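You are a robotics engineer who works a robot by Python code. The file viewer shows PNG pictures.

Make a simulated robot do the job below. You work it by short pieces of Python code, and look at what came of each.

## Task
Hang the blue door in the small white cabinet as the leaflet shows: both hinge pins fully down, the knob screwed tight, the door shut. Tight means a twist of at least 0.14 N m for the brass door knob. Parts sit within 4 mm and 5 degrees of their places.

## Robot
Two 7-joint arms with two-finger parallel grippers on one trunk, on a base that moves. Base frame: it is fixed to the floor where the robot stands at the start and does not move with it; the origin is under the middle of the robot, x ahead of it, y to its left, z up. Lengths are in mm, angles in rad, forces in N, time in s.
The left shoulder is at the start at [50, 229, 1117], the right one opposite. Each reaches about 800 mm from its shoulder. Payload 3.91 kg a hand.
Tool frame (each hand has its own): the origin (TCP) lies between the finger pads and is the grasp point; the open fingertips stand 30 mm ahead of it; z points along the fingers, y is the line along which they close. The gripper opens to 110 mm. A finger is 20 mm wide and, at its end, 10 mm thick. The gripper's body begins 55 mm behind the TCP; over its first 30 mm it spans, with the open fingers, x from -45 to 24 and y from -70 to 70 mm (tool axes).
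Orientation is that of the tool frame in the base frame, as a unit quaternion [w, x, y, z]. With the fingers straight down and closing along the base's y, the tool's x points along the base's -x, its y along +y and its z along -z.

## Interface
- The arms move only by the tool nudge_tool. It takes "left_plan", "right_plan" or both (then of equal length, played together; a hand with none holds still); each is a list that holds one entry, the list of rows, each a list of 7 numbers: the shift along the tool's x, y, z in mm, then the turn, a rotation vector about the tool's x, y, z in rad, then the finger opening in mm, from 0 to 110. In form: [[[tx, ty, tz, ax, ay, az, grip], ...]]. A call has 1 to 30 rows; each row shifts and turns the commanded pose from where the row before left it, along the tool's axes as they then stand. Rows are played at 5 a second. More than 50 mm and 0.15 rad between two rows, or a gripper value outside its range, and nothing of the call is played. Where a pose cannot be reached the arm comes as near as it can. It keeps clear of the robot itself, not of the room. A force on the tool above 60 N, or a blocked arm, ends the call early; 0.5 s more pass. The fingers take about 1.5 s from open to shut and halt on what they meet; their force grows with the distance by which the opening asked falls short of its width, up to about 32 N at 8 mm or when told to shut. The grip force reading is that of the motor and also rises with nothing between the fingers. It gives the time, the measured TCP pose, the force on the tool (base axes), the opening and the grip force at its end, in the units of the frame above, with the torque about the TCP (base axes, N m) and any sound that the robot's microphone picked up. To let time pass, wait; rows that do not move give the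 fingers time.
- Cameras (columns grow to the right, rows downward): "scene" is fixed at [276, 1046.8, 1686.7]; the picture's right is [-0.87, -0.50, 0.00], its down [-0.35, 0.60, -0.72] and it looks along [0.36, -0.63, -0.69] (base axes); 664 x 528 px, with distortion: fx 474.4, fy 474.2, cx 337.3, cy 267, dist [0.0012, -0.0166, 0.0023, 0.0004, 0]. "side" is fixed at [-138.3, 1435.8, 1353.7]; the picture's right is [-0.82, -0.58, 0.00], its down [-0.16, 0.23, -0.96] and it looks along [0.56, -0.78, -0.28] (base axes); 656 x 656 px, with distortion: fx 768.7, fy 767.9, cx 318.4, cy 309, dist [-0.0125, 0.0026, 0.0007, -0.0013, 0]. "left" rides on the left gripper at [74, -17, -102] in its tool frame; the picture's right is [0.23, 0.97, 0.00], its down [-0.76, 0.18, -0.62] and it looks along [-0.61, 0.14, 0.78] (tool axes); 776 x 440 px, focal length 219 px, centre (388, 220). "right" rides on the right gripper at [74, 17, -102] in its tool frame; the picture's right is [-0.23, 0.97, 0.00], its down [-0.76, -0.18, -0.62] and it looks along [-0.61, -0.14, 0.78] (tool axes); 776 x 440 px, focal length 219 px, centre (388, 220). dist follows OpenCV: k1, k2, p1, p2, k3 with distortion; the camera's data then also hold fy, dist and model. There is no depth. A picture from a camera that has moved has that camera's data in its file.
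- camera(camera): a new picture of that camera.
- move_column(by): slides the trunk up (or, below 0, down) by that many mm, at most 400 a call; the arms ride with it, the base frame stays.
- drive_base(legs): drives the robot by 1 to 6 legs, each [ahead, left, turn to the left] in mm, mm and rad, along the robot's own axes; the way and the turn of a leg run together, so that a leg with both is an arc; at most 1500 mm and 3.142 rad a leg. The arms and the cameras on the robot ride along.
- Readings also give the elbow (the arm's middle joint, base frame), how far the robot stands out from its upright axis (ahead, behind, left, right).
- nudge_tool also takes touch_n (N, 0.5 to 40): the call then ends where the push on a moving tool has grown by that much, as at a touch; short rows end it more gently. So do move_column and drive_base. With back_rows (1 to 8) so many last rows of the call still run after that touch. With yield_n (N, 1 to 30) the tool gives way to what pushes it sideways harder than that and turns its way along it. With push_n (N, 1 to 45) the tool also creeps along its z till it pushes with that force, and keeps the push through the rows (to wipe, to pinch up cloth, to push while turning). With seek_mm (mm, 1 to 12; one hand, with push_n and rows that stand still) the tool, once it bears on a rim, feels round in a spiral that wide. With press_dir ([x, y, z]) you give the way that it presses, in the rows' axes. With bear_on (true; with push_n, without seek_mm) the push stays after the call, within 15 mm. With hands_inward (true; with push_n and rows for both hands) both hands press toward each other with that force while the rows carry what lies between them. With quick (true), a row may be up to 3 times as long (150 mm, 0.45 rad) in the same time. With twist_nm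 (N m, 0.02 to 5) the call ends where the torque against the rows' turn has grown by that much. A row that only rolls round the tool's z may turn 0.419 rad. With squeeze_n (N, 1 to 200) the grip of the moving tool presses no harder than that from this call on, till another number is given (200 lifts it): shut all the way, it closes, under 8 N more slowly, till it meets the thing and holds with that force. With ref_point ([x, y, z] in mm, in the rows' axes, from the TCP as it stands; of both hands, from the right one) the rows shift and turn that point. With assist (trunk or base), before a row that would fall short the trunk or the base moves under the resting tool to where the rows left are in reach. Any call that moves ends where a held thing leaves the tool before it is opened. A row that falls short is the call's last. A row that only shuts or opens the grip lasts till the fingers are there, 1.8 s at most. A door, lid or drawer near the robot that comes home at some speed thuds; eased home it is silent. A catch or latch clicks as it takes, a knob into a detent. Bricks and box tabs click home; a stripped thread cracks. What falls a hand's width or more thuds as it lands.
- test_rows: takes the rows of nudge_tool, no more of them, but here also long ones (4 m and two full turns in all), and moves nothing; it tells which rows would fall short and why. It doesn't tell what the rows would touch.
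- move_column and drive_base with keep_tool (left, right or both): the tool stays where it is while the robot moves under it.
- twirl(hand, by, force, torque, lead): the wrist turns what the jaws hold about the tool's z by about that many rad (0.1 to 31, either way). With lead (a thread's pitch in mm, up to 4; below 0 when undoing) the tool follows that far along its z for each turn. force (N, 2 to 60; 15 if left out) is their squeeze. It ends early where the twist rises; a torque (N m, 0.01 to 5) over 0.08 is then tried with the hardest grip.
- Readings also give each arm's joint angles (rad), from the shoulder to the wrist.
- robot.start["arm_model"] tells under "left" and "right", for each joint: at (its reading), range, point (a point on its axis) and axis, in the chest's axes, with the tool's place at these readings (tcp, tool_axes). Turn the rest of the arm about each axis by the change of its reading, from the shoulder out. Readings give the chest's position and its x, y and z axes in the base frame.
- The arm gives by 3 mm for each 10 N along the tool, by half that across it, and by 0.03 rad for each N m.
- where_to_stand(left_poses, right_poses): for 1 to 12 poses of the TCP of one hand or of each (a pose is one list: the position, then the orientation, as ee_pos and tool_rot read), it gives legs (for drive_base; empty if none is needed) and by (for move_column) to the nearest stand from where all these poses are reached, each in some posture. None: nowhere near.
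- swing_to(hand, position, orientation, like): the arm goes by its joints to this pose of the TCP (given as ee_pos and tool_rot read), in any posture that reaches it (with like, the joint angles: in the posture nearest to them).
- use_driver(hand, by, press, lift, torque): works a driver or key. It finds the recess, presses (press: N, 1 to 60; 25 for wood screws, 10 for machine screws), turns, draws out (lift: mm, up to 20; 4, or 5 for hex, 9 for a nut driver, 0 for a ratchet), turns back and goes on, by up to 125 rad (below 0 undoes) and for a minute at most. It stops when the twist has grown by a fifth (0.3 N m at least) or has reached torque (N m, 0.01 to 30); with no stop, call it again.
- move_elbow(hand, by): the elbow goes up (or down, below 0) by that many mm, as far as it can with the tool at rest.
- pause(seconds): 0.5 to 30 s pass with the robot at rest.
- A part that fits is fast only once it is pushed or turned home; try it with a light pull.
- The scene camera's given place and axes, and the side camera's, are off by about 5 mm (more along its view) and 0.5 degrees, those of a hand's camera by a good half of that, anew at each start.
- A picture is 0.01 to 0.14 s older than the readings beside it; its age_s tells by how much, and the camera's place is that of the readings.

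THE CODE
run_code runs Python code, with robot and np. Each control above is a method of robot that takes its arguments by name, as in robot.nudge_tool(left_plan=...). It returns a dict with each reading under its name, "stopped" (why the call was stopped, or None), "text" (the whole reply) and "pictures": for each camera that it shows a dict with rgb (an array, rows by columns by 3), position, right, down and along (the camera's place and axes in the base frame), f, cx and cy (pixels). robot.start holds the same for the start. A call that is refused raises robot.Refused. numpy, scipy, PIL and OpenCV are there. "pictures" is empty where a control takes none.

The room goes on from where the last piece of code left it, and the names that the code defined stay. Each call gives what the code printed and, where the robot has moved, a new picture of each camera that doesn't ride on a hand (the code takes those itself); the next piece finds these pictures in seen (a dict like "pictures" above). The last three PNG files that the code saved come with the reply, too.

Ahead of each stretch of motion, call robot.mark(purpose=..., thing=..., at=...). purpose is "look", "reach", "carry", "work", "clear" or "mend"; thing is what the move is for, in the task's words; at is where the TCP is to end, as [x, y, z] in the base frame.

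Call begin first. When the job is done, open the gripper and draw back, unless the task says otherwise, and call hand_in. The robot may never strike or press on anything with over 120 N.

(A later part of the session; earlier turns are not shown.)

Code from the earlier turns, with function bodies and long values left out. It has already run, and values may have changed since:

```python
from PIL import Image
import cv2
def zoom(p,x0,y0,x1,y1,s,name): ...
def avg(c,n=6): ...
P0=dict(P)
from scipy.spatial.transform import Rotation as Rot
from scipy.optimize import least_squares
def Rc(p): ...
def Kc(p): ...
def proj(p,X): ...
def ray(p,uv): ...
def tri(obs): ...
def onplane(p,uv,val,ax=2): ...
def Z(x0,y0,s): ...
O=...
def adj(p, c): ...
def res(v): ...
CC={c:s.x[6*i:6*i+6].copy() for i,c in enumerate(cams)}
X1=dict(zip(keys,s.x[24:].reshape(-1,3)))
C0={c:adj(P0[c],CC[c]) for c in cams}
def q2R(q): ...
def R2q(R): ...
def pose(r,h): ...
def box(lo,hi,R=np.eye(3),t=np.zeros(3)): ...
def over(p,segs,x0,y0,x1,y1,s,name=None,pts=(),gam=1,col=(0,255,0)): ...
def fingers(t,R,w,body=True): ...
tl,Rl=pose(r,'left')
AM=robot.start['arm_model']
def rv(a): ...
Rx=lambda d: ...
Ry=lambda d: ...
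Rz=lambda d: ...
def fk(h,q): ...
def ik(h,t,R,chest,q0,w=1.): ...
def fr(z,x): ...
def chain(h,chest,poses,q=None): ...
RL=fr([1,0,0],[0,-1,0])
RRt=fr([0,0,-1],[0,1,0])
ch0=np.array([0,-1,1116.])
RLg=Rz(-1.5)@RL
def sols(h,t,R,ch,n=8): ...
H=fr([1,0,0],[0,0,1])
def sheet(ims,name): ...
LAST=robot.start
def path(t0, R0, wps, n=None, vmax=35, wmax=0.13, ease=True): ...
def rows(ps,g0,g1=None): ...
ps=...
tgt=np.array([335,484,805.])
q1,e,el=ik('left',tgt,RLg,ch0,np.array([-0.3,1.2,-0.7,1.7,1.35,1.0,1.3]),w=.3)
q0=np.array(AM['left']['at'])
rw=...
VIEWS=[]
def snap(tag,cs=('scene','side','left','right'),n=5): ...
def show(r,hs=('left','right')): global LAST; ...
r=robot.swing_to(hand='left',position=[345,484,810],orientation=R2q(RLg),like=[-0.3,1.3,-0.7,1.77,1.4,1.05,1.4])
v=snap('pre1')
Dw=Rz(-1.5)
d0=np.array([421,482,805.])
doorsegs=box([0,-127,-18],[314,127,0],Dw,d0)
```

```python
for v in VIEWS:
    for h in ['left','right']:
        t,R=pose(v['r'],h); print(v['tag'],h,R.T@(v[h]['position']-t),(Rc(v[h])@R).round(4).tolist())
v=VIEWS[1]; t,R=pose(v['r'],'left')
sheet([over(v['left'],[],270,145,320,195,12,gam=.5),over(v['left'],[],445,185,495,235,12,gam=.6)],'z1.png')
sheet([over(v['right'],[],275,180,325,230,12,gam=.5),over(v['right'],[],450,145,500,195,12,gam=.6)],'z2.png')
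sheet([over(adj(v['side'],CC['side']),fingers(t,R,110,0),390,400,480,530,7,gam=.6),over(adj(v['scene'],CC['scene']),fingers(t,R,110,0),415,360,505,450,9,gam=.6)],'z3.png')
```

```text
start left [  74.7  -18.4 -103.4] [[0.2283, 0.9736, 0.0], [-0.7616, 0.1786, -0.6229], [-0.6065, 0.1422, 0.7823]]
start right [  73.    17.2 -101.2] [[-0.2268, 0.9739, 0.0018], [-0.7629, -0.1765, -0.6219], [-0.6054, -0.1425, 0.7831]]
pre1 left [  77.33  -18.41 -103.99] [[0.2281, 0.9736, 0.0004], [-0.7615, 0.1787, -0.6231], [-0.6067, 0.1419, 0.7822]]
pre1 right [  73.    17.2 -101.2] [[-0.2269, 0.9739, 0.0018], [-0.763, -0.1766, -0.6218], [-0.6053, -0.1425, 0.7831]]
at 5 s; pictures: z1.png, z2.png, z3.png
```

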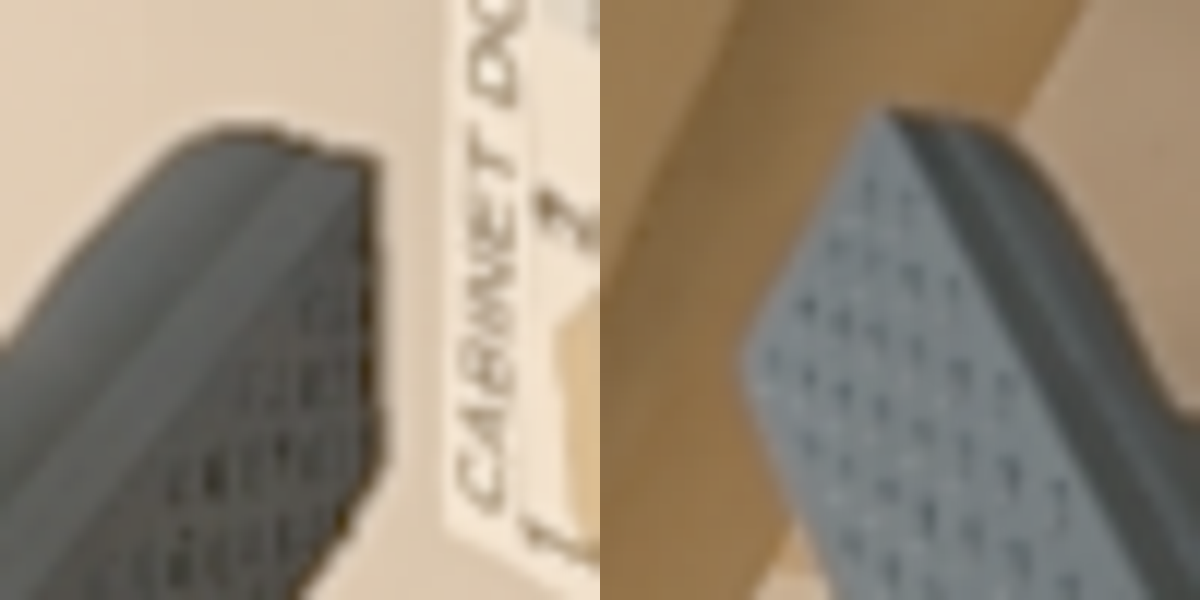

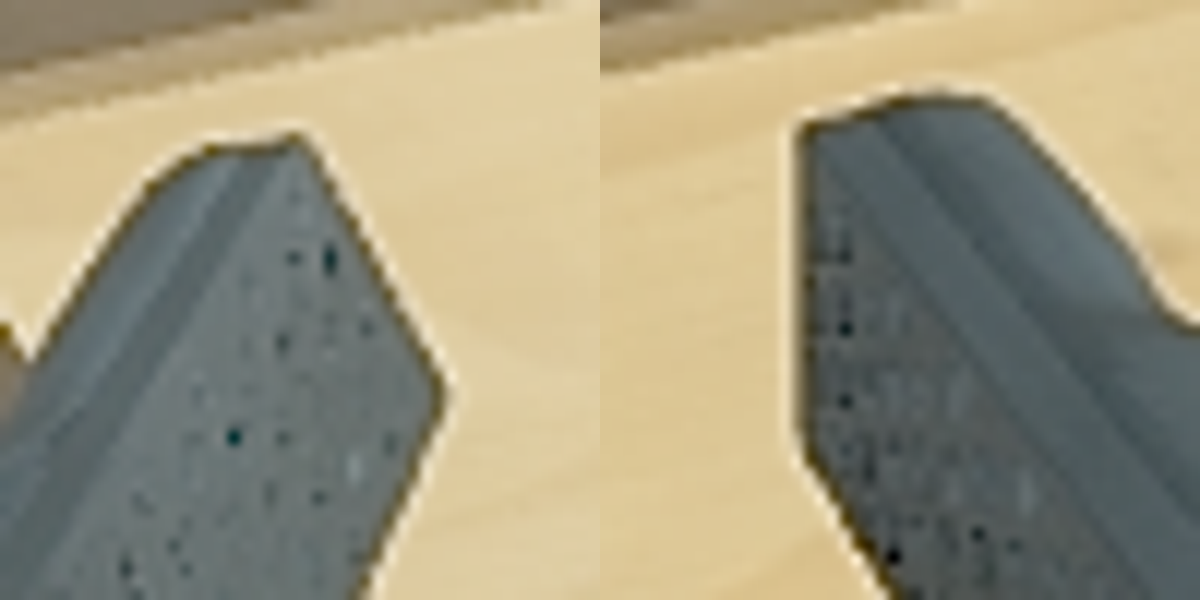

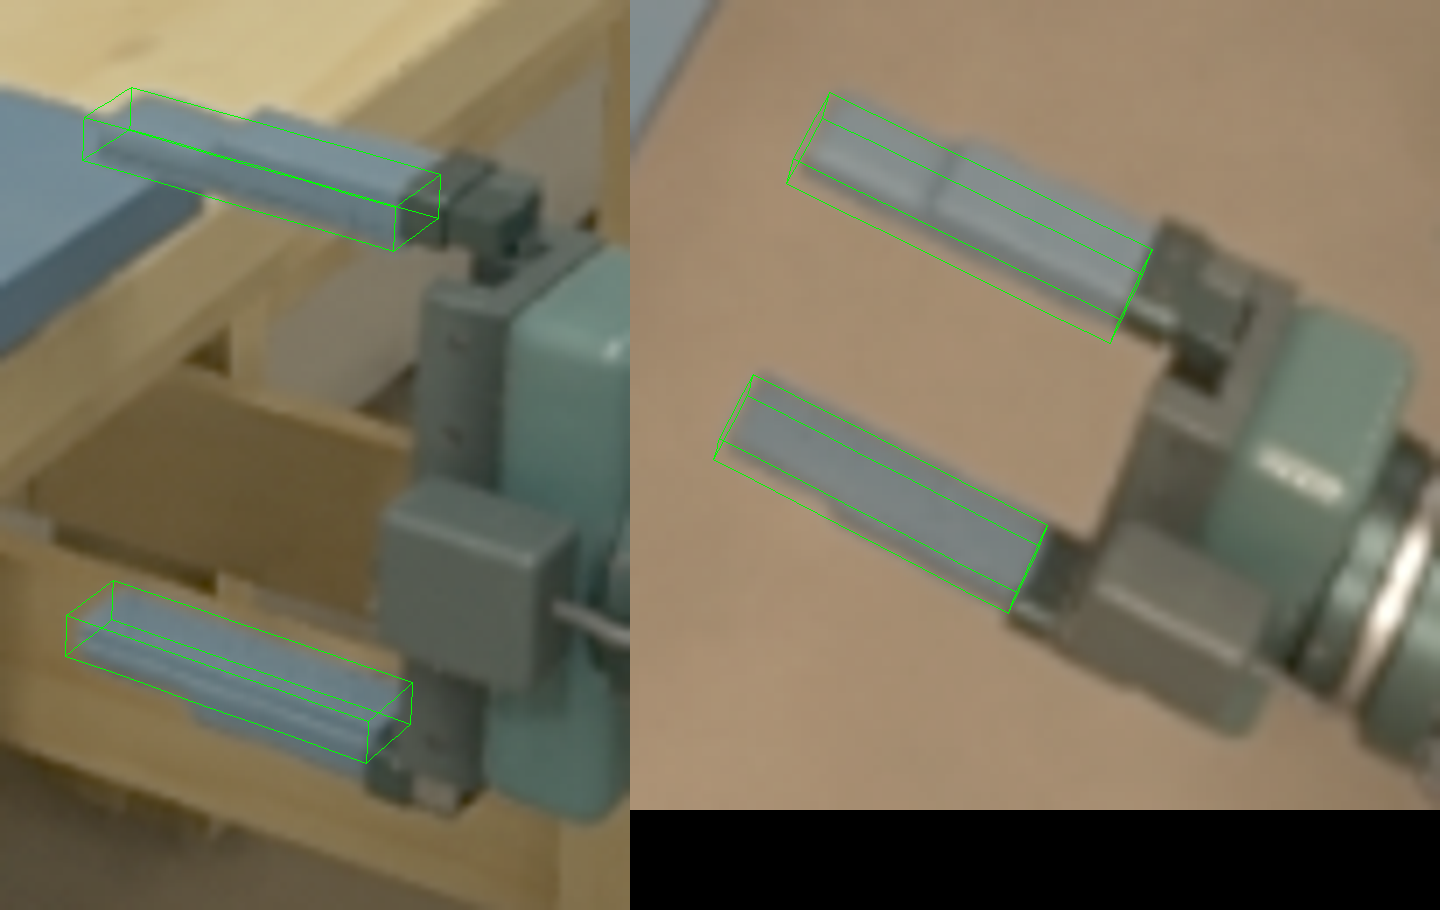

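```python
from scipy.ndimage import map_coordinates, gaussian_filter1d
MOUNT={'left':(np.array([74,-17.3,-102.]),np.array([[0.2282,0.9736,0.0002],[-0.7616,0.1786,-0.623],[-0.6066,0.142,0.7823]])),'right':(np.array([74,17.3,-102.]),np.array([[-0.2268,0.9739,0.0018],[-0.763,-0.1766,-0.6218],[-0.6053,-0.1425,0.7831]]))}
def toolpose(p,h):
    R=Rc(p).T@MOUNT[h][1]; U,_,V=np.linalg.svd(R); R=U@V
    return p['position']-R@MOUNT[h][0],R
PAR={};PRI={}
def addp(n,val,sig): PAR[n]=np.array(val,float); PRI[n]=(np.array(val,float),np.array(sig,float)*np.ones(len(val)))
for c in ['scene','side']: addp(c,[0]*6,[5,5,8,.5,.5,.5]); PAR[c]=CC[c].copy()
for c in ['left','right']: addp(c,[0]*6,[3,3,4,.3,.3,.3])
addp('fing',[0,30,10],[2,1.5,.5])
addp('cab',[650.5,153,817,0],[50,50,50,5])   # opening: bottom middle on the face, yaw
addp('cdim',[260,320,44,40,40,18],[10,10,5,5,5,2])
addp('door0',[421,482,805,-1.5],[50,50,50,5])
addp('ddim',[254,314,18,46],[5,5,2,3])
def cam(M,vi,c): return adj(VIEWS[vi][c],M[c])
def cabT(M): return M['cab'][:3],Rz(M['cab'][3])
def cabpts(M):
    W,Hh,s,rt,rb,T=M['cdim']; w=W/2
    d=dict(oTL=(0,w,Hh),oTR=(0,-w,Hh),oBL=(0,w,0),oBR=(0,-w,0),cTL=(0,w+s,Hh+rt),cTR=(0,-w-s,Hh+rt),cBL=(0,w+s,-rb),cBR=(0,-w-s,-rb),cTLb=(T,w+s,Hh+rt),cTRb=(T,-w-s,Hh+rt),cBLb=(T,w+s,-rb))
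    t,R=cabT(M); return {k:R@np.array(x)+t for k,x in d.items()}
def doorT(M,n):   # door frame: origin bottom middle of the face, x into the door, y to the hinges, z up
    if n=='door0': return M[n][:3],Rz(M[n][3])@Ry(90)
    return M[n][:3],rv(np.radians(M[n][3:6]))
def doorpts(M,n='door0'):
    W,Hh,T,s=M['ddim']; w=W/2
    d=dict(dBH=(0,w,0),dBK=(0,-w,0),dTH=(0,w,Hh),dTK=(0,-w,Hh),dBHlow=(T,w,0),dBKlow=(T,-w,0),dTHlow=(T,w,Hh),dTKlow=(T,-w,Hh),pBH=(0,w-s,s),pBK=(0,s-w,s),pTH=(0,w-s,Hh-s),pTK=(0,s-w,Hh-s))
    t,R=doorT(M,n); return {k:R@np.array(x)+t for k,x in d.items()}
DOORV={0:'door0',1:'door0'}
def world(M,vi):
    d=cabpts(M)
    if vi in DOORV: d.update(doorpts(M,DOORV[vi]))
    for h in ['left','right']:
        if h not in VIEWS[vi]: continue
        t,R=toolpose(VIEWS[vi][h],h); w=VIEWS[vi]['r'][h+'_gripper_width']/2+M['fing'][0]
        for sy,a in ((1,'+'),(-1,'-')):
            for sx,b in ((1,'+'),(-1,'-')): d[h[0]+a+b]=t+R@np.array([sx*M['fing'][2],sy*w,M['fing'][1]])
    for k in M:
        if k.startswith('P_'): d[k[2:]]=M[k]
    return d
PT=[];ED={}
w0=world(PAR,0)
for k,o in O.items():
    if k in('knob','leafBR','leafTR','cBL','dTK'): continue
    if k not in w0: addp('P_'+k,X1[k],100)
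    for c,uv in o.items(): PT.append((0,c,k,uv,.5))
for k,uv in {'l-+':(301.4,157.6),'l--':(301.6,183.8),'l++':(468,193.1),'l+-':(456,215.3)}.items(): PT.append((1,'left',k,uv,.4))
for k,uv in {'r-+':(299.75,190.75),'r--':(311.9,212.6),'r++':(465.75,154.75),'r+-':(465.9,181.4)}.items(): PT.append((1,'right',k,uv,.4))
addp('P_leafTR',X1['leafTR'],100)
for c,uv in O['leafTR'].items(): PT.append((0,c,'leafTR',uv,.5))
PT.append((1,'left','leafTR',(619/2-.5,91/2-.5),.6)); PT.append((1,'left','studtop',(802/2-.5,25/2-.5),.7))
def resid(M,only=None,det=False):
    Wc={};Cc={};r=[];out={}
    def Wd(vi):
        if vi not in Wc: Wc[vi]=world(M,vi)
        return Wc[vi]
    def Cm(vi,c):
        if (vi,c) not in Cc: Cc[vi,c]=cam(M,vi,c)
        return Cc[vi,c]
    for vi,c,k,uv,sg in PT:
        if only is not None and vi not in only: continue
        e=proj(Cm(vi,c),Wd(vi)[k])[0]-uv; r+=list(e/sg); out[vi,c,k]=e
    for (vi,c,a,b),(nn,sg) in ED.items():
        if only is not None and vi not in only: continue
        p=Cm(vi,c); R=np.array([p['right'],p['down'],p['along']]); l=np.cross(R@(Wd(vi)[a]-p['position']),R@(Wd(vi)[b]-p['position'])); l/=np.hypot(l[0],l[1])
        e=(nn@l)*p['f']; r+=list(e/sg); out[vi,c,a,b]=e
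    return out if det else r
def solve(names=None,only=None):
    names=list(PAR) if names is None else names; ix=np.cumsum([0]+[len(PAR[n]) for n in names])
    def f(x):
        M=dict(PAR); M.update({n:x[ix[i]:ix[i+1]] for i,n in enumerate(names)})
        return np.r_[resid(M,only),np.concatenate([(M[n]-PRI[n][0])/PRI[n][1] for n in names])]
    s=least_squares(f,np.concatenate([PAR[n] for n in names]),loss='soft_l1',f_scale=2,max_nfev=15,x_scale='jac')
    sd=np.sqrt(np.diag(np.linalg.inv(s.jac.T@s.jac)))
    for i,n in enumerate(names):
        PAR[n]=s.x[ix[i]:ix[i+1]].copy()
        if not n.startswith('P_') or len(names)<8: print(n,PAR[n],'+-',sd[ix[i]:ix[i+1]])
    print('rms',np.sqrt(np.mean(s.fun**2)))
def findedge(p,A,B,f0=.08,f1=.92,win=2.5,n=40):
    uv=proj(p,np.linspace(A+(B-A)*f0,A+(B-A)*f1,n)); d=uv[-1]-uv[0]; d/=np.linalg.norm(d); nr=np.array([-d[1],d[0]])
    im=p['rgb'].astype(float); o=np.arange(-win-1,win+1.01,.125); pts=[]
    for u in uv:
        if not(3<u[0]<im.shape[1]-4 and 3<u[1]<im.shape[0]-4): continue
        pr=0
        for k in(-1,0,1):
            q=u+o[:,None]*nr+k*d; pr=pr+np.stack([map_coordinates(im[...,ch],[q[:,1],q[:,0]],order=1) for ch in range(3)],1)/3
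        g=np.linalg.norm(gaussian_filter1d(pr,4,axis=0,order=1,mode='nearest'),axis=1)*8
        i=8+np.argmax(g[8:-8])
        if 8<i<len(o)-9 and g[i]>4: pts.append(u+o[i]*nr)
    if len(pts)<8: return None
    pts=cv2.undistortPoints(np.array(pts)[:,None],Kc(p),np.array(p.get('dist',np.zeros(5)),float))[:,0]*p['f']
    vx,vy,x0,y0=cv2.fitLine(pts.astype(np.float32),cv2.DIST_WELSCH,.4,.01,.001).ravel(); dd=np.array([vx,vy],float);c=np.array([x0,y0],float)
    e=(pts-c)@[-vy,vx]; ok=abs(e)<.5
    if ok.sum()<max(8,.5*len(pts)): return None
    s=(pts[ok]-c)@dd
    return np.array([[*((c+dd*k)/p['f']),1] for k in (s.mean()-s.std(),s.mean()+s.std())])
def edges(vi,c,lst,win=2.5,sg=.25):
    Wd=world(PAR,vi); p=cam(PAR,vi,c)
    for e in lst.split(','):
        e=e.split(); a,b=e[:2]; nn=findedge(p,Wd[a],Wd[b],*map(float,e[2:]),win=win)
        if nn is None: print('no edge',vi,c,e); ED.pop((vi,c,a,b),None)
        else: ED[vi,c,a,b]=(nn,sg)
def worst(th=.6,only=None):
    for k,e in resid(PAR,only,det=True).items():
        if abs(e).max()>th: print(k,e)
import time; t_=time.time(); solve(); print(time.time()-t_)
edges(0,'scene','dBH dBK,dBK dTK,dTK dTH,dBHlow dTHlow .3 .7,cTLb cTRb,cTL cTR,cTR cBR,cTLb cBLb,oTL oTR .05 .6,cTL cBL')
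edges(0,'side','dBH dBK,dBK dTK,dTK dTH,dBHlow dTHlow,dBH dTH .3 .7,cTL cTR,cTLb cBLb,oTL oTR .05 .7,oTL oBL .35 .7,cBL cBR .25 .75,cTR cBR .5 .9,cTL cBL')
edges(0,'left','dBH dBK,dTK dTH,dBK dTK,cBL cBR .2 .7,oBL oTL .4 .7')
edges(0,'right','dBH dBK,dBH dTH .3 .7,dBK dTK .05 .7,dTH dTK .05 .6,cBR cBL .25 .5,cBR cTR .02 .15')
edges(1,'left','dBH dBK .05 .8,dBHlow dBKlow .05 .8,dTH dTK .2 .9',win=3)
solve(); worst()
for k in PAR:
    if k.startswith('P_'): print(k,PAR[k])
```

```text
scene [-2.23 -2.18  7.34 -0.29  0.24 -0.32] +- [2.49 2.6  2.71 0.13 0.11 0.09]
side [ 1.5  -1.86  3.83 -0.03  0.03  0.05] +- [2.73 2.42 3.58 0.1  0.11 0.08]
left [ 2.04 -0.39 -2.1   0.11 -0.18 -0.2 ] +- [0.29 0.82 1.23 0.12 0.08 0.09]
right [ 3.19  1.12 -2.23 -0.09  0.43  0.22] +- [0.34 0.82 1.3  0.13 0.1  0.07]
fing [ 2.04 29.29  9.79] +- [0.59 1.36 0.15]
cab [647.13 155.81 822.09   0.07] +- [1.9  1.02 1.42 0.2 ]
cdim [256.23 318.26  44.99  39.88  39.85  18.24] +- [1.41 1.24 0.94 0.7  1.2  0.88]
door0 [419.31 482.81 810.51  -1.44] +- [1.36 0.91 1.03 0.12]
ddim [252.21 312.04  17.34  46.57] +- [0.78 1.   0.66 0.32]
rms 0.4395120460382576
3.9386727809906006
scene [-3.05 -1.8   8.05 -0.31  0.25 -0.37] +- [2.11 2.12 2.42 0.1  0.09 0.07]
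side [ 2.35 -0.67  3.41 -0.03 -0.01  0.04] +- [2.39 1.81 3.14 0.07 0.09 0.05]
left [ 2.18 -0.58 -0.56  0.16 -0.22 -0.25] +- [0.24 0.75 0.95 0.1  0.06 0.07]
right [ 3.16  0.87 -0.87 -0.07  0.43  0.19] +- [0.28 0.75 1.02 0.11 0.08 0.07]
fing [ 1.56 29.51  9.72] +- [0.54 1.28 0.14]
cab [647.46 155.5  820.55   0.16] +- [1.6  0.64 0.87 0.13]
cdim [258.27 318.71  44.56  39.45  40.48  18.8 ] +- [0.92 1.06 0.59 0.38 0.75 0.33]
door0 [419.14 482.6  809.    -1.46] +- [1.15 0.75 0.31 0.11]
ddim [253.22 313.22  18.01  47.06] +- [0.58 0.81 0.25 0.27]
rms 0.5203670406262373
(0, 'scene', 'dBH') [-0.12  0.76]
(0, 'right', 'dBH') [ 0.51 -0.61]
(0, 'left', 'pTK') [-0.67 -0.08]
(0, 'right', 'studtop') [0.8  0.57]
(0, 'side', 'cTR') [ 0.93 -0.08]
(0, 'right', 'oBR') [-0.73  0.31]
(0, 'scene', 'dkB') [ 0.66 -0.21]
(0, 'right', 'tabFR') [-0.43 -0.71]
(1, 'left', 'studtop') [1.12 0.16]
P_studtop [513.48 376.46 821.16]
P_studbase [513.31 377.35 808.94]
P_backTL [ 855.52  325.35 1178.4 ]
P_backTR [ 858.69  -16.12 1178.1 ]
P_pinA [641.92 -96.9  833.89]
P_pinB [ 662.56 -153.87  834.4 ]
P_pinAbase [642.35 -95.71 799.88]
P_pinBbase [ 662.18 -151.72  800.29]
P_k1 [ 636.12  290.71 1095.91]
P_k2 [ 635.59  290.97 1053.96]
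P_k3 [636.07 290.99 905.75]
P_k4 [634.93 293.69 866.83]
P_dkT [672.94 611.29 820.77]
P_dkB [483.61 616.91 822.03]
P_leafBL [797.89 853.08 764.02]
P_tabFR [ 451.42 -397.15  755.9 ]
P_leafTR [ 947.38  435.57 1025.46]
at 5 s; pictures: none, as the robot has not moved
```

```python
GR={'left':110,'right':110}
def cur(h): return toolpose(robot.camera(camera=h)['pictures'][h],h)
def plan(h,wps,g=None,**k):
    return rows(path(*cur(h),wps,**k),GR[h],GR[h] if g is None else g)
def play(left=None,right=None,**k):
    kw={}
    if left is not None: kw['left_plan']=[left]
    if right is not None: kw['right_plan']=[right]
    r=robot.nudge_tool(**kw,**k)
    hs=[h for h,p in(('left',left),('right',right)) if p is not None]
    if left is not None: GR['left']=left[-1][6]
    if right is not None: GR['right']=right[-1][6]
    show(r,hs)
    for h in hs: print('  cam-tcp',h,cur(h)[0])
    return r
def still(g,n=1): return [[0,0,0,0,0,0,g]]*n
def setgrip(rw,g0,g1,a=0,b=1):
    n=len(rw)
    for i in range(n): rw[i][6]=float(g0+(g1-g0)*np.clip(((i+1)/n-a)/(b-a),0,1))
    return rw
RLg=Rz(-1.46)@RL
rw=plan('left',[((385,483.5,800),RLg),((438,482.1,800),RLg)],n=13)
setgrip(rw,110,46,0,.2)
r=play(left=rw+still(46,1))
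F0=np.array(r['left_ft_force'])
if r['stopped'] is None and np.linalg.norm(F0)<4:
    r=play(left=still(0,3))
v=snap('grasp1')
def dsegs(n):
    W,Hh,T,s=PAR['ddim']; t,R=doorT(PAR,n); return box([0,-W/2,0],[T,W/2,Hh],R,t)
over(cam(PAR,2,'left'),dsegs('door0'),200,0,600,330,3,'z1.png',gam=.7,pts=[world(PAR,2)[k] for k in('l++','l+-','l-+','l--')])
```

```text
t 7.7 stopped None base [1.0, 1.7, 0.006] chest [0.0, -1.0, 1116.2]
  left [440.1, 483.7, 799.6] [-0.494, 0.493, -0.506, 0.507] F [0.2, 0.2, -0.5] M [-0.03, 0.01, 0.01] w 46.2 0.0 q [-0.211, 1.285, -0.613, 1.587, 1.468, 0.812, 1.351] el [45.1, 526.1, 1016.4]
  > left joints allow a turn about the tool's z of: [4.363, -1.571]
  cam-tcp left [437.5  482.16 799.91]
t 9.1 stopped None base [1.0, 1.7, 0.006] chest [-0.1, -1.1, 1116.2]
  left [440.1, 483.8, 800.0] [0.493, -0.493, 0.507, -0.506] F [-0.1, 0.3, 1.6] M [0.01, 0.09, 0.0] w 19.1 31.8 q [-0.211, 1.286, -0.613, 1.588, 1.47, 0.81, 1.349] el [44.6, 521.3, 1018.6]
  > left joints allow a turn about the tool's z of: [4.363, -1.571]
  cam-tcp left [437.56 482.18 800.23]
at 9 s; pictures: scene, side, z1.png
```

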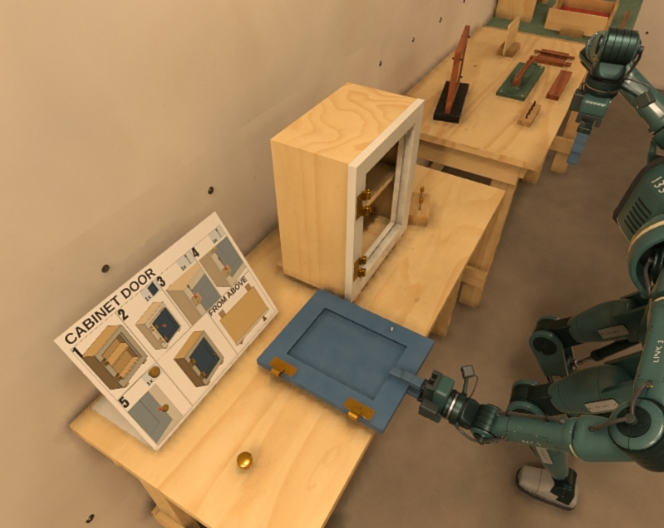

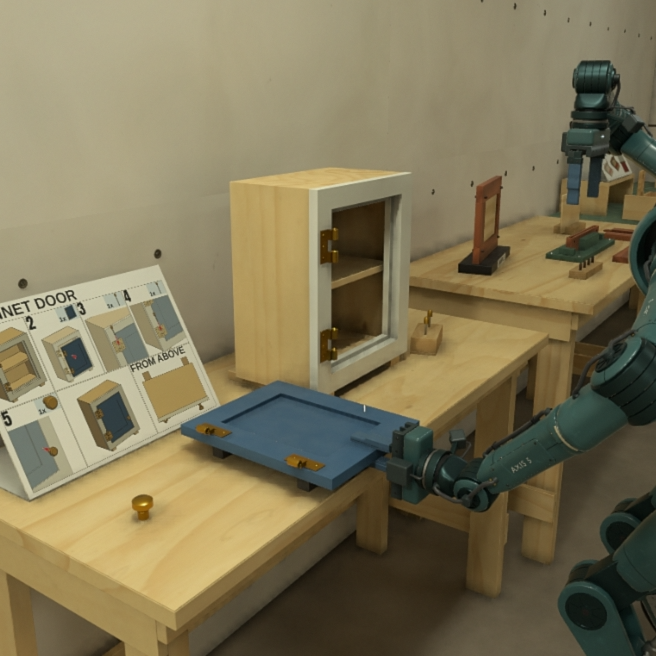

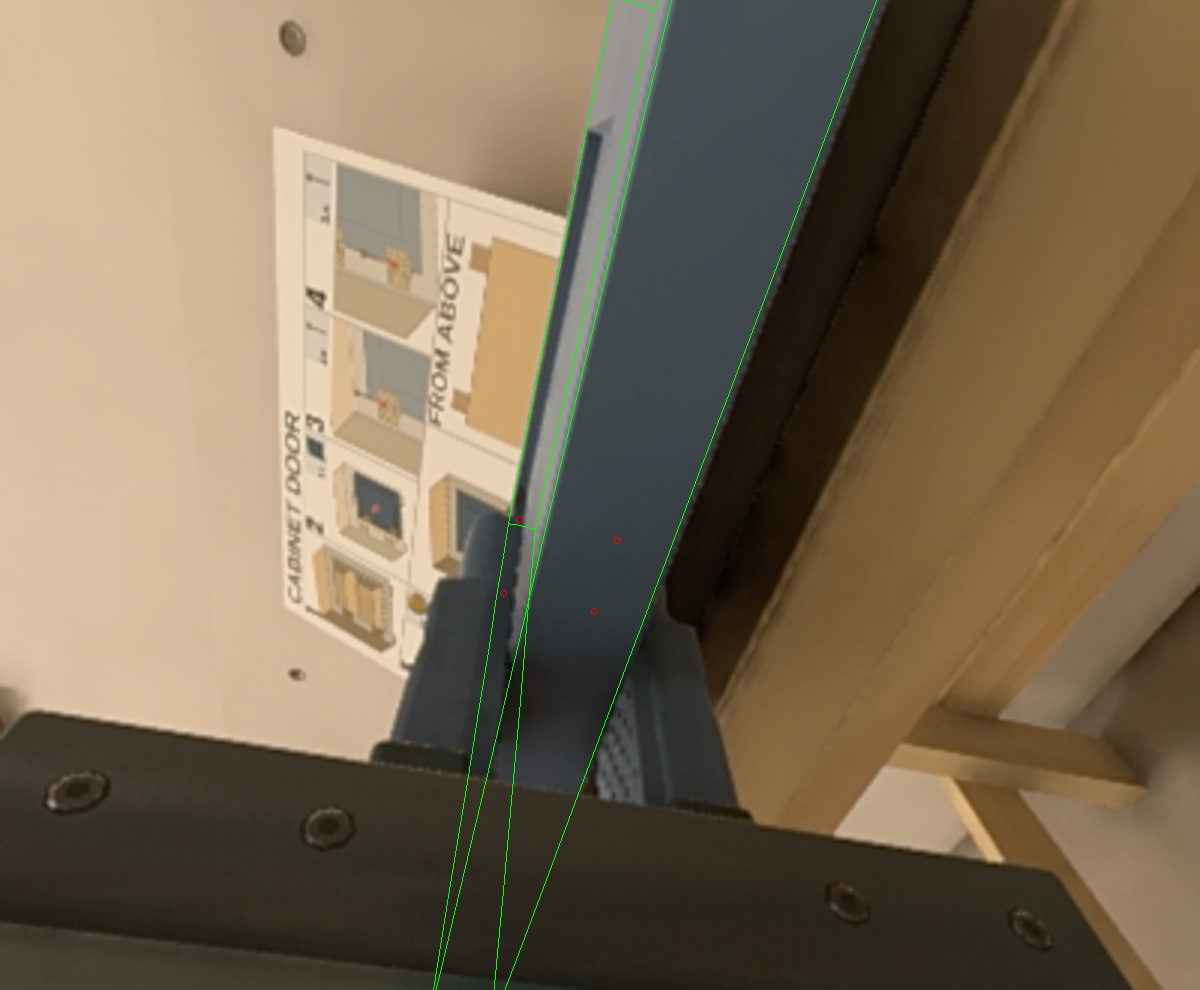

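```python
DOORV[2]='door0'
edges(2,'left','dBH dBK .52 .8,dBHlow dBKlow .6 .8,dTH dTK .3 .9',win=2,sg=.4)
tl,Rl=cur('left'); td,Rd=doorT(PAR,'door0')
GL=(Rd.T@(tl-td),Rd.T@Rl); print(GL)
B=np.array([45,445,0.])
def doorpose(c,yaw,pit):
    R=Rz(yaw)@Ry(90-pit); return np.array(c,float)-R[:,2]*157,R
def on(D,G): return D[0]+D[1]@G[0],D[1]@G[1]
DH=doorpose(B+[390,-20,1070],-65,58)
GRt=(np.array([9,0,313.2-9]),RRt); GRp=(np.array([9,0,313.2+65]),RRt)
rel=lambda p:(np.array(p[0],float)-B,p[1])
print(on(DH,GL)[0],on(DH,GRp)[0])
seq=[rel(on(DH,GRp)),rel(on(DH,GRt)),rel(((520,190,1160),Ry(-4)@RRt)),rel(((618,155,1127),Ry(-7)@RRt)),rel(((605,155,1210),Ry(-7)@RRt)),rel(((540,0,1050),Rz(-20)@Ry(45)@H)),rel(((600,-80,840),Rz(-25)@Ry(15)@H)),rel(((642,-145,840),Rz(-25)@Ry(15)@H)),rel(((560,0,960),Rz(-15)@Ry(15)@H)),rel(((612,290,1190),Rz(8)@Ry(15)@H)),rel(((612,290,1115),Rz(8)@Ry(15)@H)),rel(((642,-145,840),Rz(-25)@Ry(15)@H)),rel(((612,290,1000),Rz(8)@Ry(15)@H)),rel(((612,290,925),Rz(8)@Ry(15)@H))]
print(robot.test_rows(right_plan=[rows([cur('right')]+seq,50)])['text'])
mid=on(doorpose([505,486,975],-4,42),GL); print(mid[0])
wl=[(tl+[0,0,22],Rl@Rx(5)),mid,on(DH,GL)]
print(wl[0][1][:,2])
rwl=plan('left',wl,wmax=.09); print(len(rwl)); print(robot.test_rows(left_plan=[rwl])['text'])
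ql=chain('left',ch0,[('a',*w) for w in wl],np.array(LAST['left_joint angles']))
print(ik('left',*wl[-1],ch0+B,ql))
```

```text
no edge 2 left ['dBHlow', 'dBKlow', '.6', '.8']
(array([ 8.77,  0.05, 18.42]), array([[ 0.,  1.,  0.],
       [-1.,  0., -0.],
       [-0., -0.,  1.]]))
[407.15 484.83 947.83] [ 487.76  311.85 1252.82]
right hand would fall short: row 7, 8, 9, 10, 12, 13, 14 (row 7: joint 5 at its end (1 is at the shoulder); short by 101.0 mm and 0.227 rad; another posture of the arm reaches the last pose; with assist the robot looks for a place from which the rows are in reach)
[408.13 492.82 875.76]
[ 1.   -0.03  0.09]
26
every row is in reach
left a [-0.04  1.36 -0.86  1.62  1.54  0.97  1.34] err 0.0 0.0 minj6 0.88 elbow [  60.  528. 1036.]
left a [-0.26  0.79 -0.06  1.31  0.68  1.23  1.78] err 0.0 0.0 minj6 1.07 elbow [ 13. 447. 899.]
left a [ 0.3   0.92 -0.51  0.84  0.55  1.94  2.81] err 0.0 0.0 minj6 1.33 elbow [126. 468. 934.]
(array([ 0.29,  0.51, -1.04,  1.68,  0.41,  1.18,  1.77]), np.float64(0.0004683844416999687), array([185.21, 808.64, 851.46]))
at 9 s; pictures: scene, side
```

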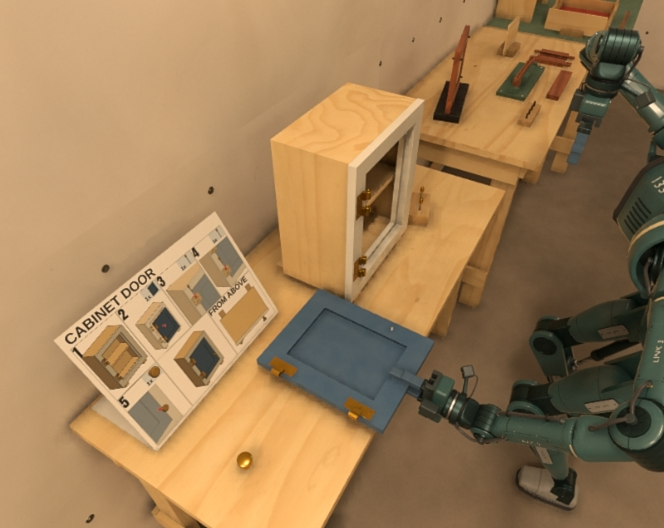

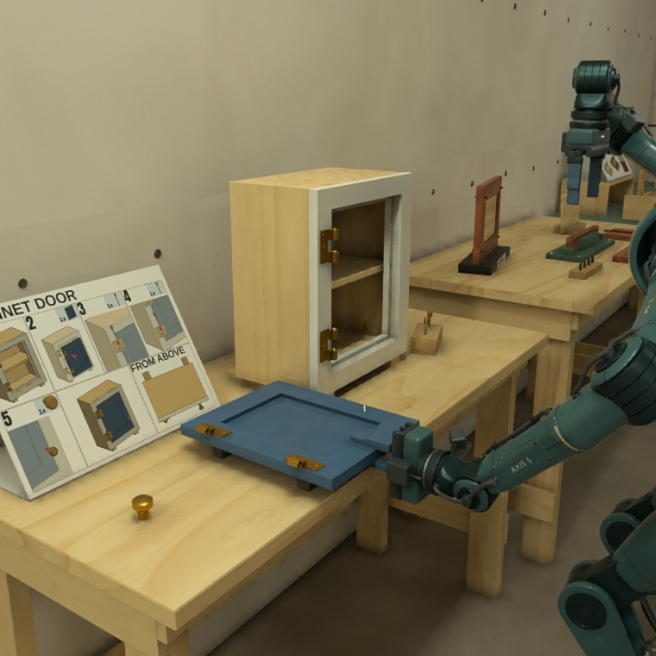

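```python
DH=doorpose(B+[400,-20,1045],-52,54)
print(on(DH,GL)[0],on(DH,GRp)[0])
mid=on(doorpose([510,486,965],-4,38),GL)
wl=[(tl+[-2,1,22],Rl@Rx(5)),mid,on(DH,GL)]
ps=path(tl,Rl,wl,n=26)
W,Hh,T,s_=PAR['ddim']; gx=np.array([[x,y,z] for x in(0,T) for y in np.linspace(-W/2,W/2,9) for z in np.linspace(0,Hh,9)])
def dbox(X,lo,hi): return np.linalg.norm(np.maximum(0,np.maximum(np.array(lo)-X,X-np.array(hi))),axis=1).min()
print([round(dbox((gx-GL[0])@(R@GL[1].T).T+t,(628,-20,756),(860,330,1180))) for t,R in ps])
ql=chain('left',ch0,[('a',*w) for w in wl],np.array(LAST['left_joint angles']))
qr=chain('right',ch0,[('a',*rel(on(DH,GRp)))])
rwl=rows(ps,0); rwr=plan('right',[rel(on(DH,GRp))],g=56,n=26)
print(robot.test_rows(left_plan=[rwl],right_plan=[rwr])['text'])
```

```text
[399.26 483.63 927.74] [ 529.53  316.81 1218.66]
[18, 18, 18, 19, 19, 19, 19, 19, 20, 20, 21, 21, 14, 16, 32, 41, 52, 62, 69, 75, 80, 82, 84, 83, 83, 82, 82]
left a [-0.04  1.37 -0.86  1.62  1.54  0.98  1.35] err 0.0 0.0 minj6 0.88 elbow [  60.  529. 1038.]
left a [-0.31  0.86 -0.11  1.37  0.77  1.2   1.73] err 0.0 0.0 minj6 1.07 elbow [  6. 462. 917.]
left a [ 0.13  0.93 -0.38  0.96  0.51  1.8   2.58] err 0.0 0.0 minj6 1.28 elbow [ 92. 472. 928.]
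right a [ 2.14  0.42 -1.79  0.91 -0.5   1.92  0.08] err 0.0 0.0 minj6 1.74 elbow [ 298. -337. 1269.]
every row is in reach
at 9 s; pictures: scene, side
```

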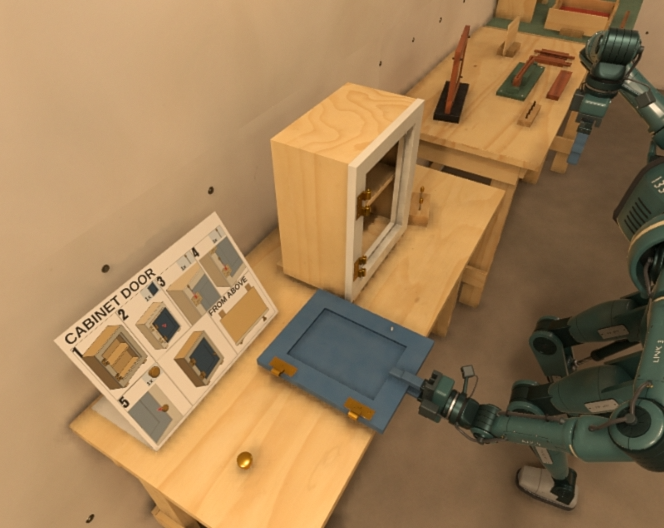

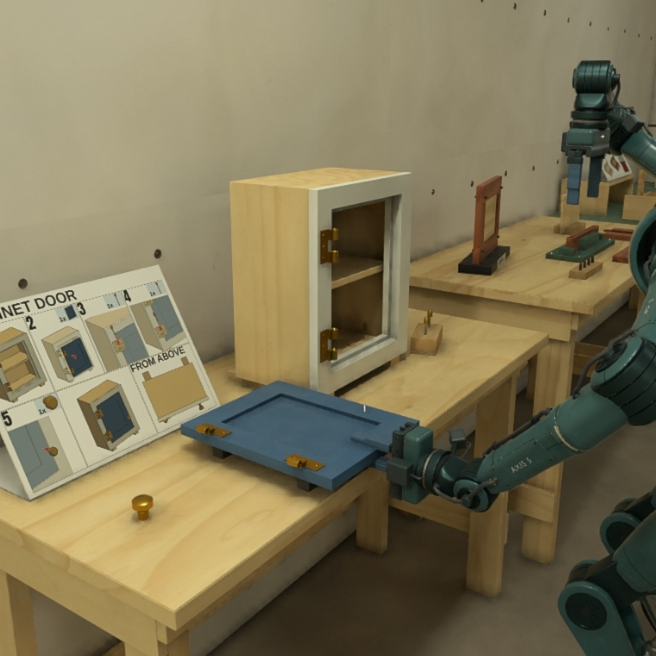

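```python
mid=on(doorpose([495,490,970],-3,42),GL)
robot.mark(purpose='carry',thing='blue door',at=on(DH,GL)[0].round().tolist())
r=play(left=plan('left',[(tl+[-2,1,22],Rl@Rx(5))],n=4))
if r['left_gripper_width']<21 and r['stopped'] is None:
    r=play(left=plan('left',[mid,on(DH,GL)],n=22),right=plan('right',[rel(on(DH,GRp))],g=56,n=22))
v=snap('lift')
```

```text
t 10.5 stopped None base [1.0, 1.7, 0.006] chest [0.4, 0.2, 1115.8]
  left [440.0, 484.7, 818.9] [-0.512, 0.473, -0.488, 0.525] F [0.3, -0.1, -6.7] M [0.03, 0.95, -0.02] w 19.1 31.9 q [-0.232, 1.306, -0.592, 1.606, 1.461, 0.885, 1.36] el [47.0, 525.2, 1022.7]
  > left joints allow a turn about the tool's z of: [4.363, -1.571]
  cam-tcp left [438.   484.14 820.95]
t 16.1 stopped None base [1.0, 1.7, 0.006] chest [0.2, 0.1, 1115.3]
  left [399.0, 484.8, 927.4] [-0.314, 0.099, -0.288, 0.899] F [1.0, 0.1, -6.3] M [0.46, 0.36, -0.02] w 19.1 32.2 q [0.225, 1.03, -0.695, 0.967, 0.717, 1.869, 2.461] el [104.1, 484.4, 951.1]
  right [482.5, -127.7, 1218.8] [-0.294, 0.898, 0.31, -0.102] F [0.2, -0.4, 0.3] M [-0.01, 0.0, 0.01] w 55.0 0.1 q [2.208, 0.407, -1.948, 0.934, -0.386, 1.89, 0.017] el [290.4, -336.2, 1286.0]
  > left joints allow a turn about the tool's z of: [6.283, -0.524]
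  > right joints allow a turn about the tool's z of: [3.142, -3.142]
  cam-tcp left [396.66 484.82 928.66]
  cam-tcp right [ 483.11 -127.15 1218.39]
at 16 s; pictures: scene, side
```

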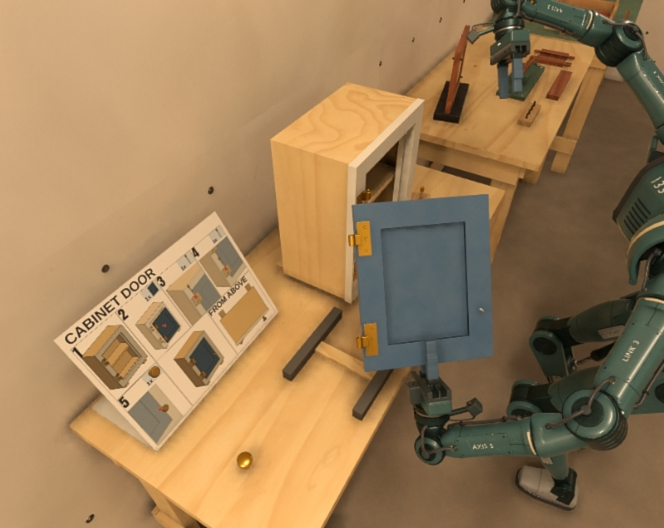

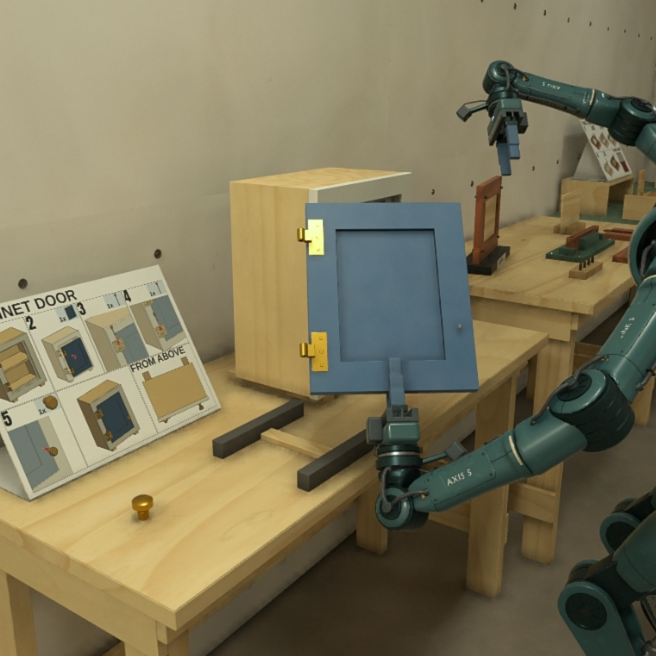

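```python
robot.mark(purpose='reach',thing='blue door (top edge, right hand)',at=on(DH,GRt)[0].round().tolist())
r=robot.drive_base(legs=[[45,445,0]],keep_tool='left'); show(r)
v=snap('drove'); print(cur('left')[0],cur('right')[0])
def door_from_hand(vi,h,G,name):
    t,R=toolpose(VIEWS[vi][h],h); Rd=R@G[1].T; td=t-Rd@G[0]
    addp(name,np.r_[td,np.degrees(Rot.from_matrix(Rd).as_rotvec())],[20,20,20,5,5,5]); DOORV[vi]=name
door_from_hand(3,'left',GL,'door3'); door_from_hand(4,'left',GL,'door4')
sheet([over(cam(PAR,3,'side'),dsegs('door3'),285,190,495,410,4),over(cam(PAR,3,'scene'),dsegs('door3'),335,180,505,400,4)],'z1.png')
over(cam(PAR,4,'right'),dsegs('door4'),0,0,776,440,2,'z2.png',gam=.8)
over(cam(PAR,3,'right'),dsegs('door3'),0,0,776,440,1.5,'z3.png',gam=.8,pts=list(cabpts(PAR).values()))
```

```text
t 25.6 stopped None base [47.4, 446.4, -0.006] chest [45.9, 444.7, 1116.8]
  left [398.4, 484.8, 927.7] [-0.311, 0.096, -0.289, 0.9] F [-0.4, -0.1, -7.3] M [0.44, 0.33, 0.0] w 19.1 31.9 q [0.159, 0.482, -0.979, 1.719, 0.417, 1.11, 1.536] el [148.6, 804.0, 838.5]
  right [526.8, 315.8, 1218.9] [-0.294, 0.899, 0.309, -0.102] F [0.1, -0.3, 0.1] M [-0.02, 0.02, 0.03] w 55.0 0.1 q [2.208, 0.41, -1.948, 0.937, -0.387, 1.888, 0.017] el [332.7, 109.5, 1282.5]
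[397.15 482.78 928.16] [ 526.82  315.46 1217.42]
at 26 s; pictures: scene, side, z1.png, z2.png, z3.png
```

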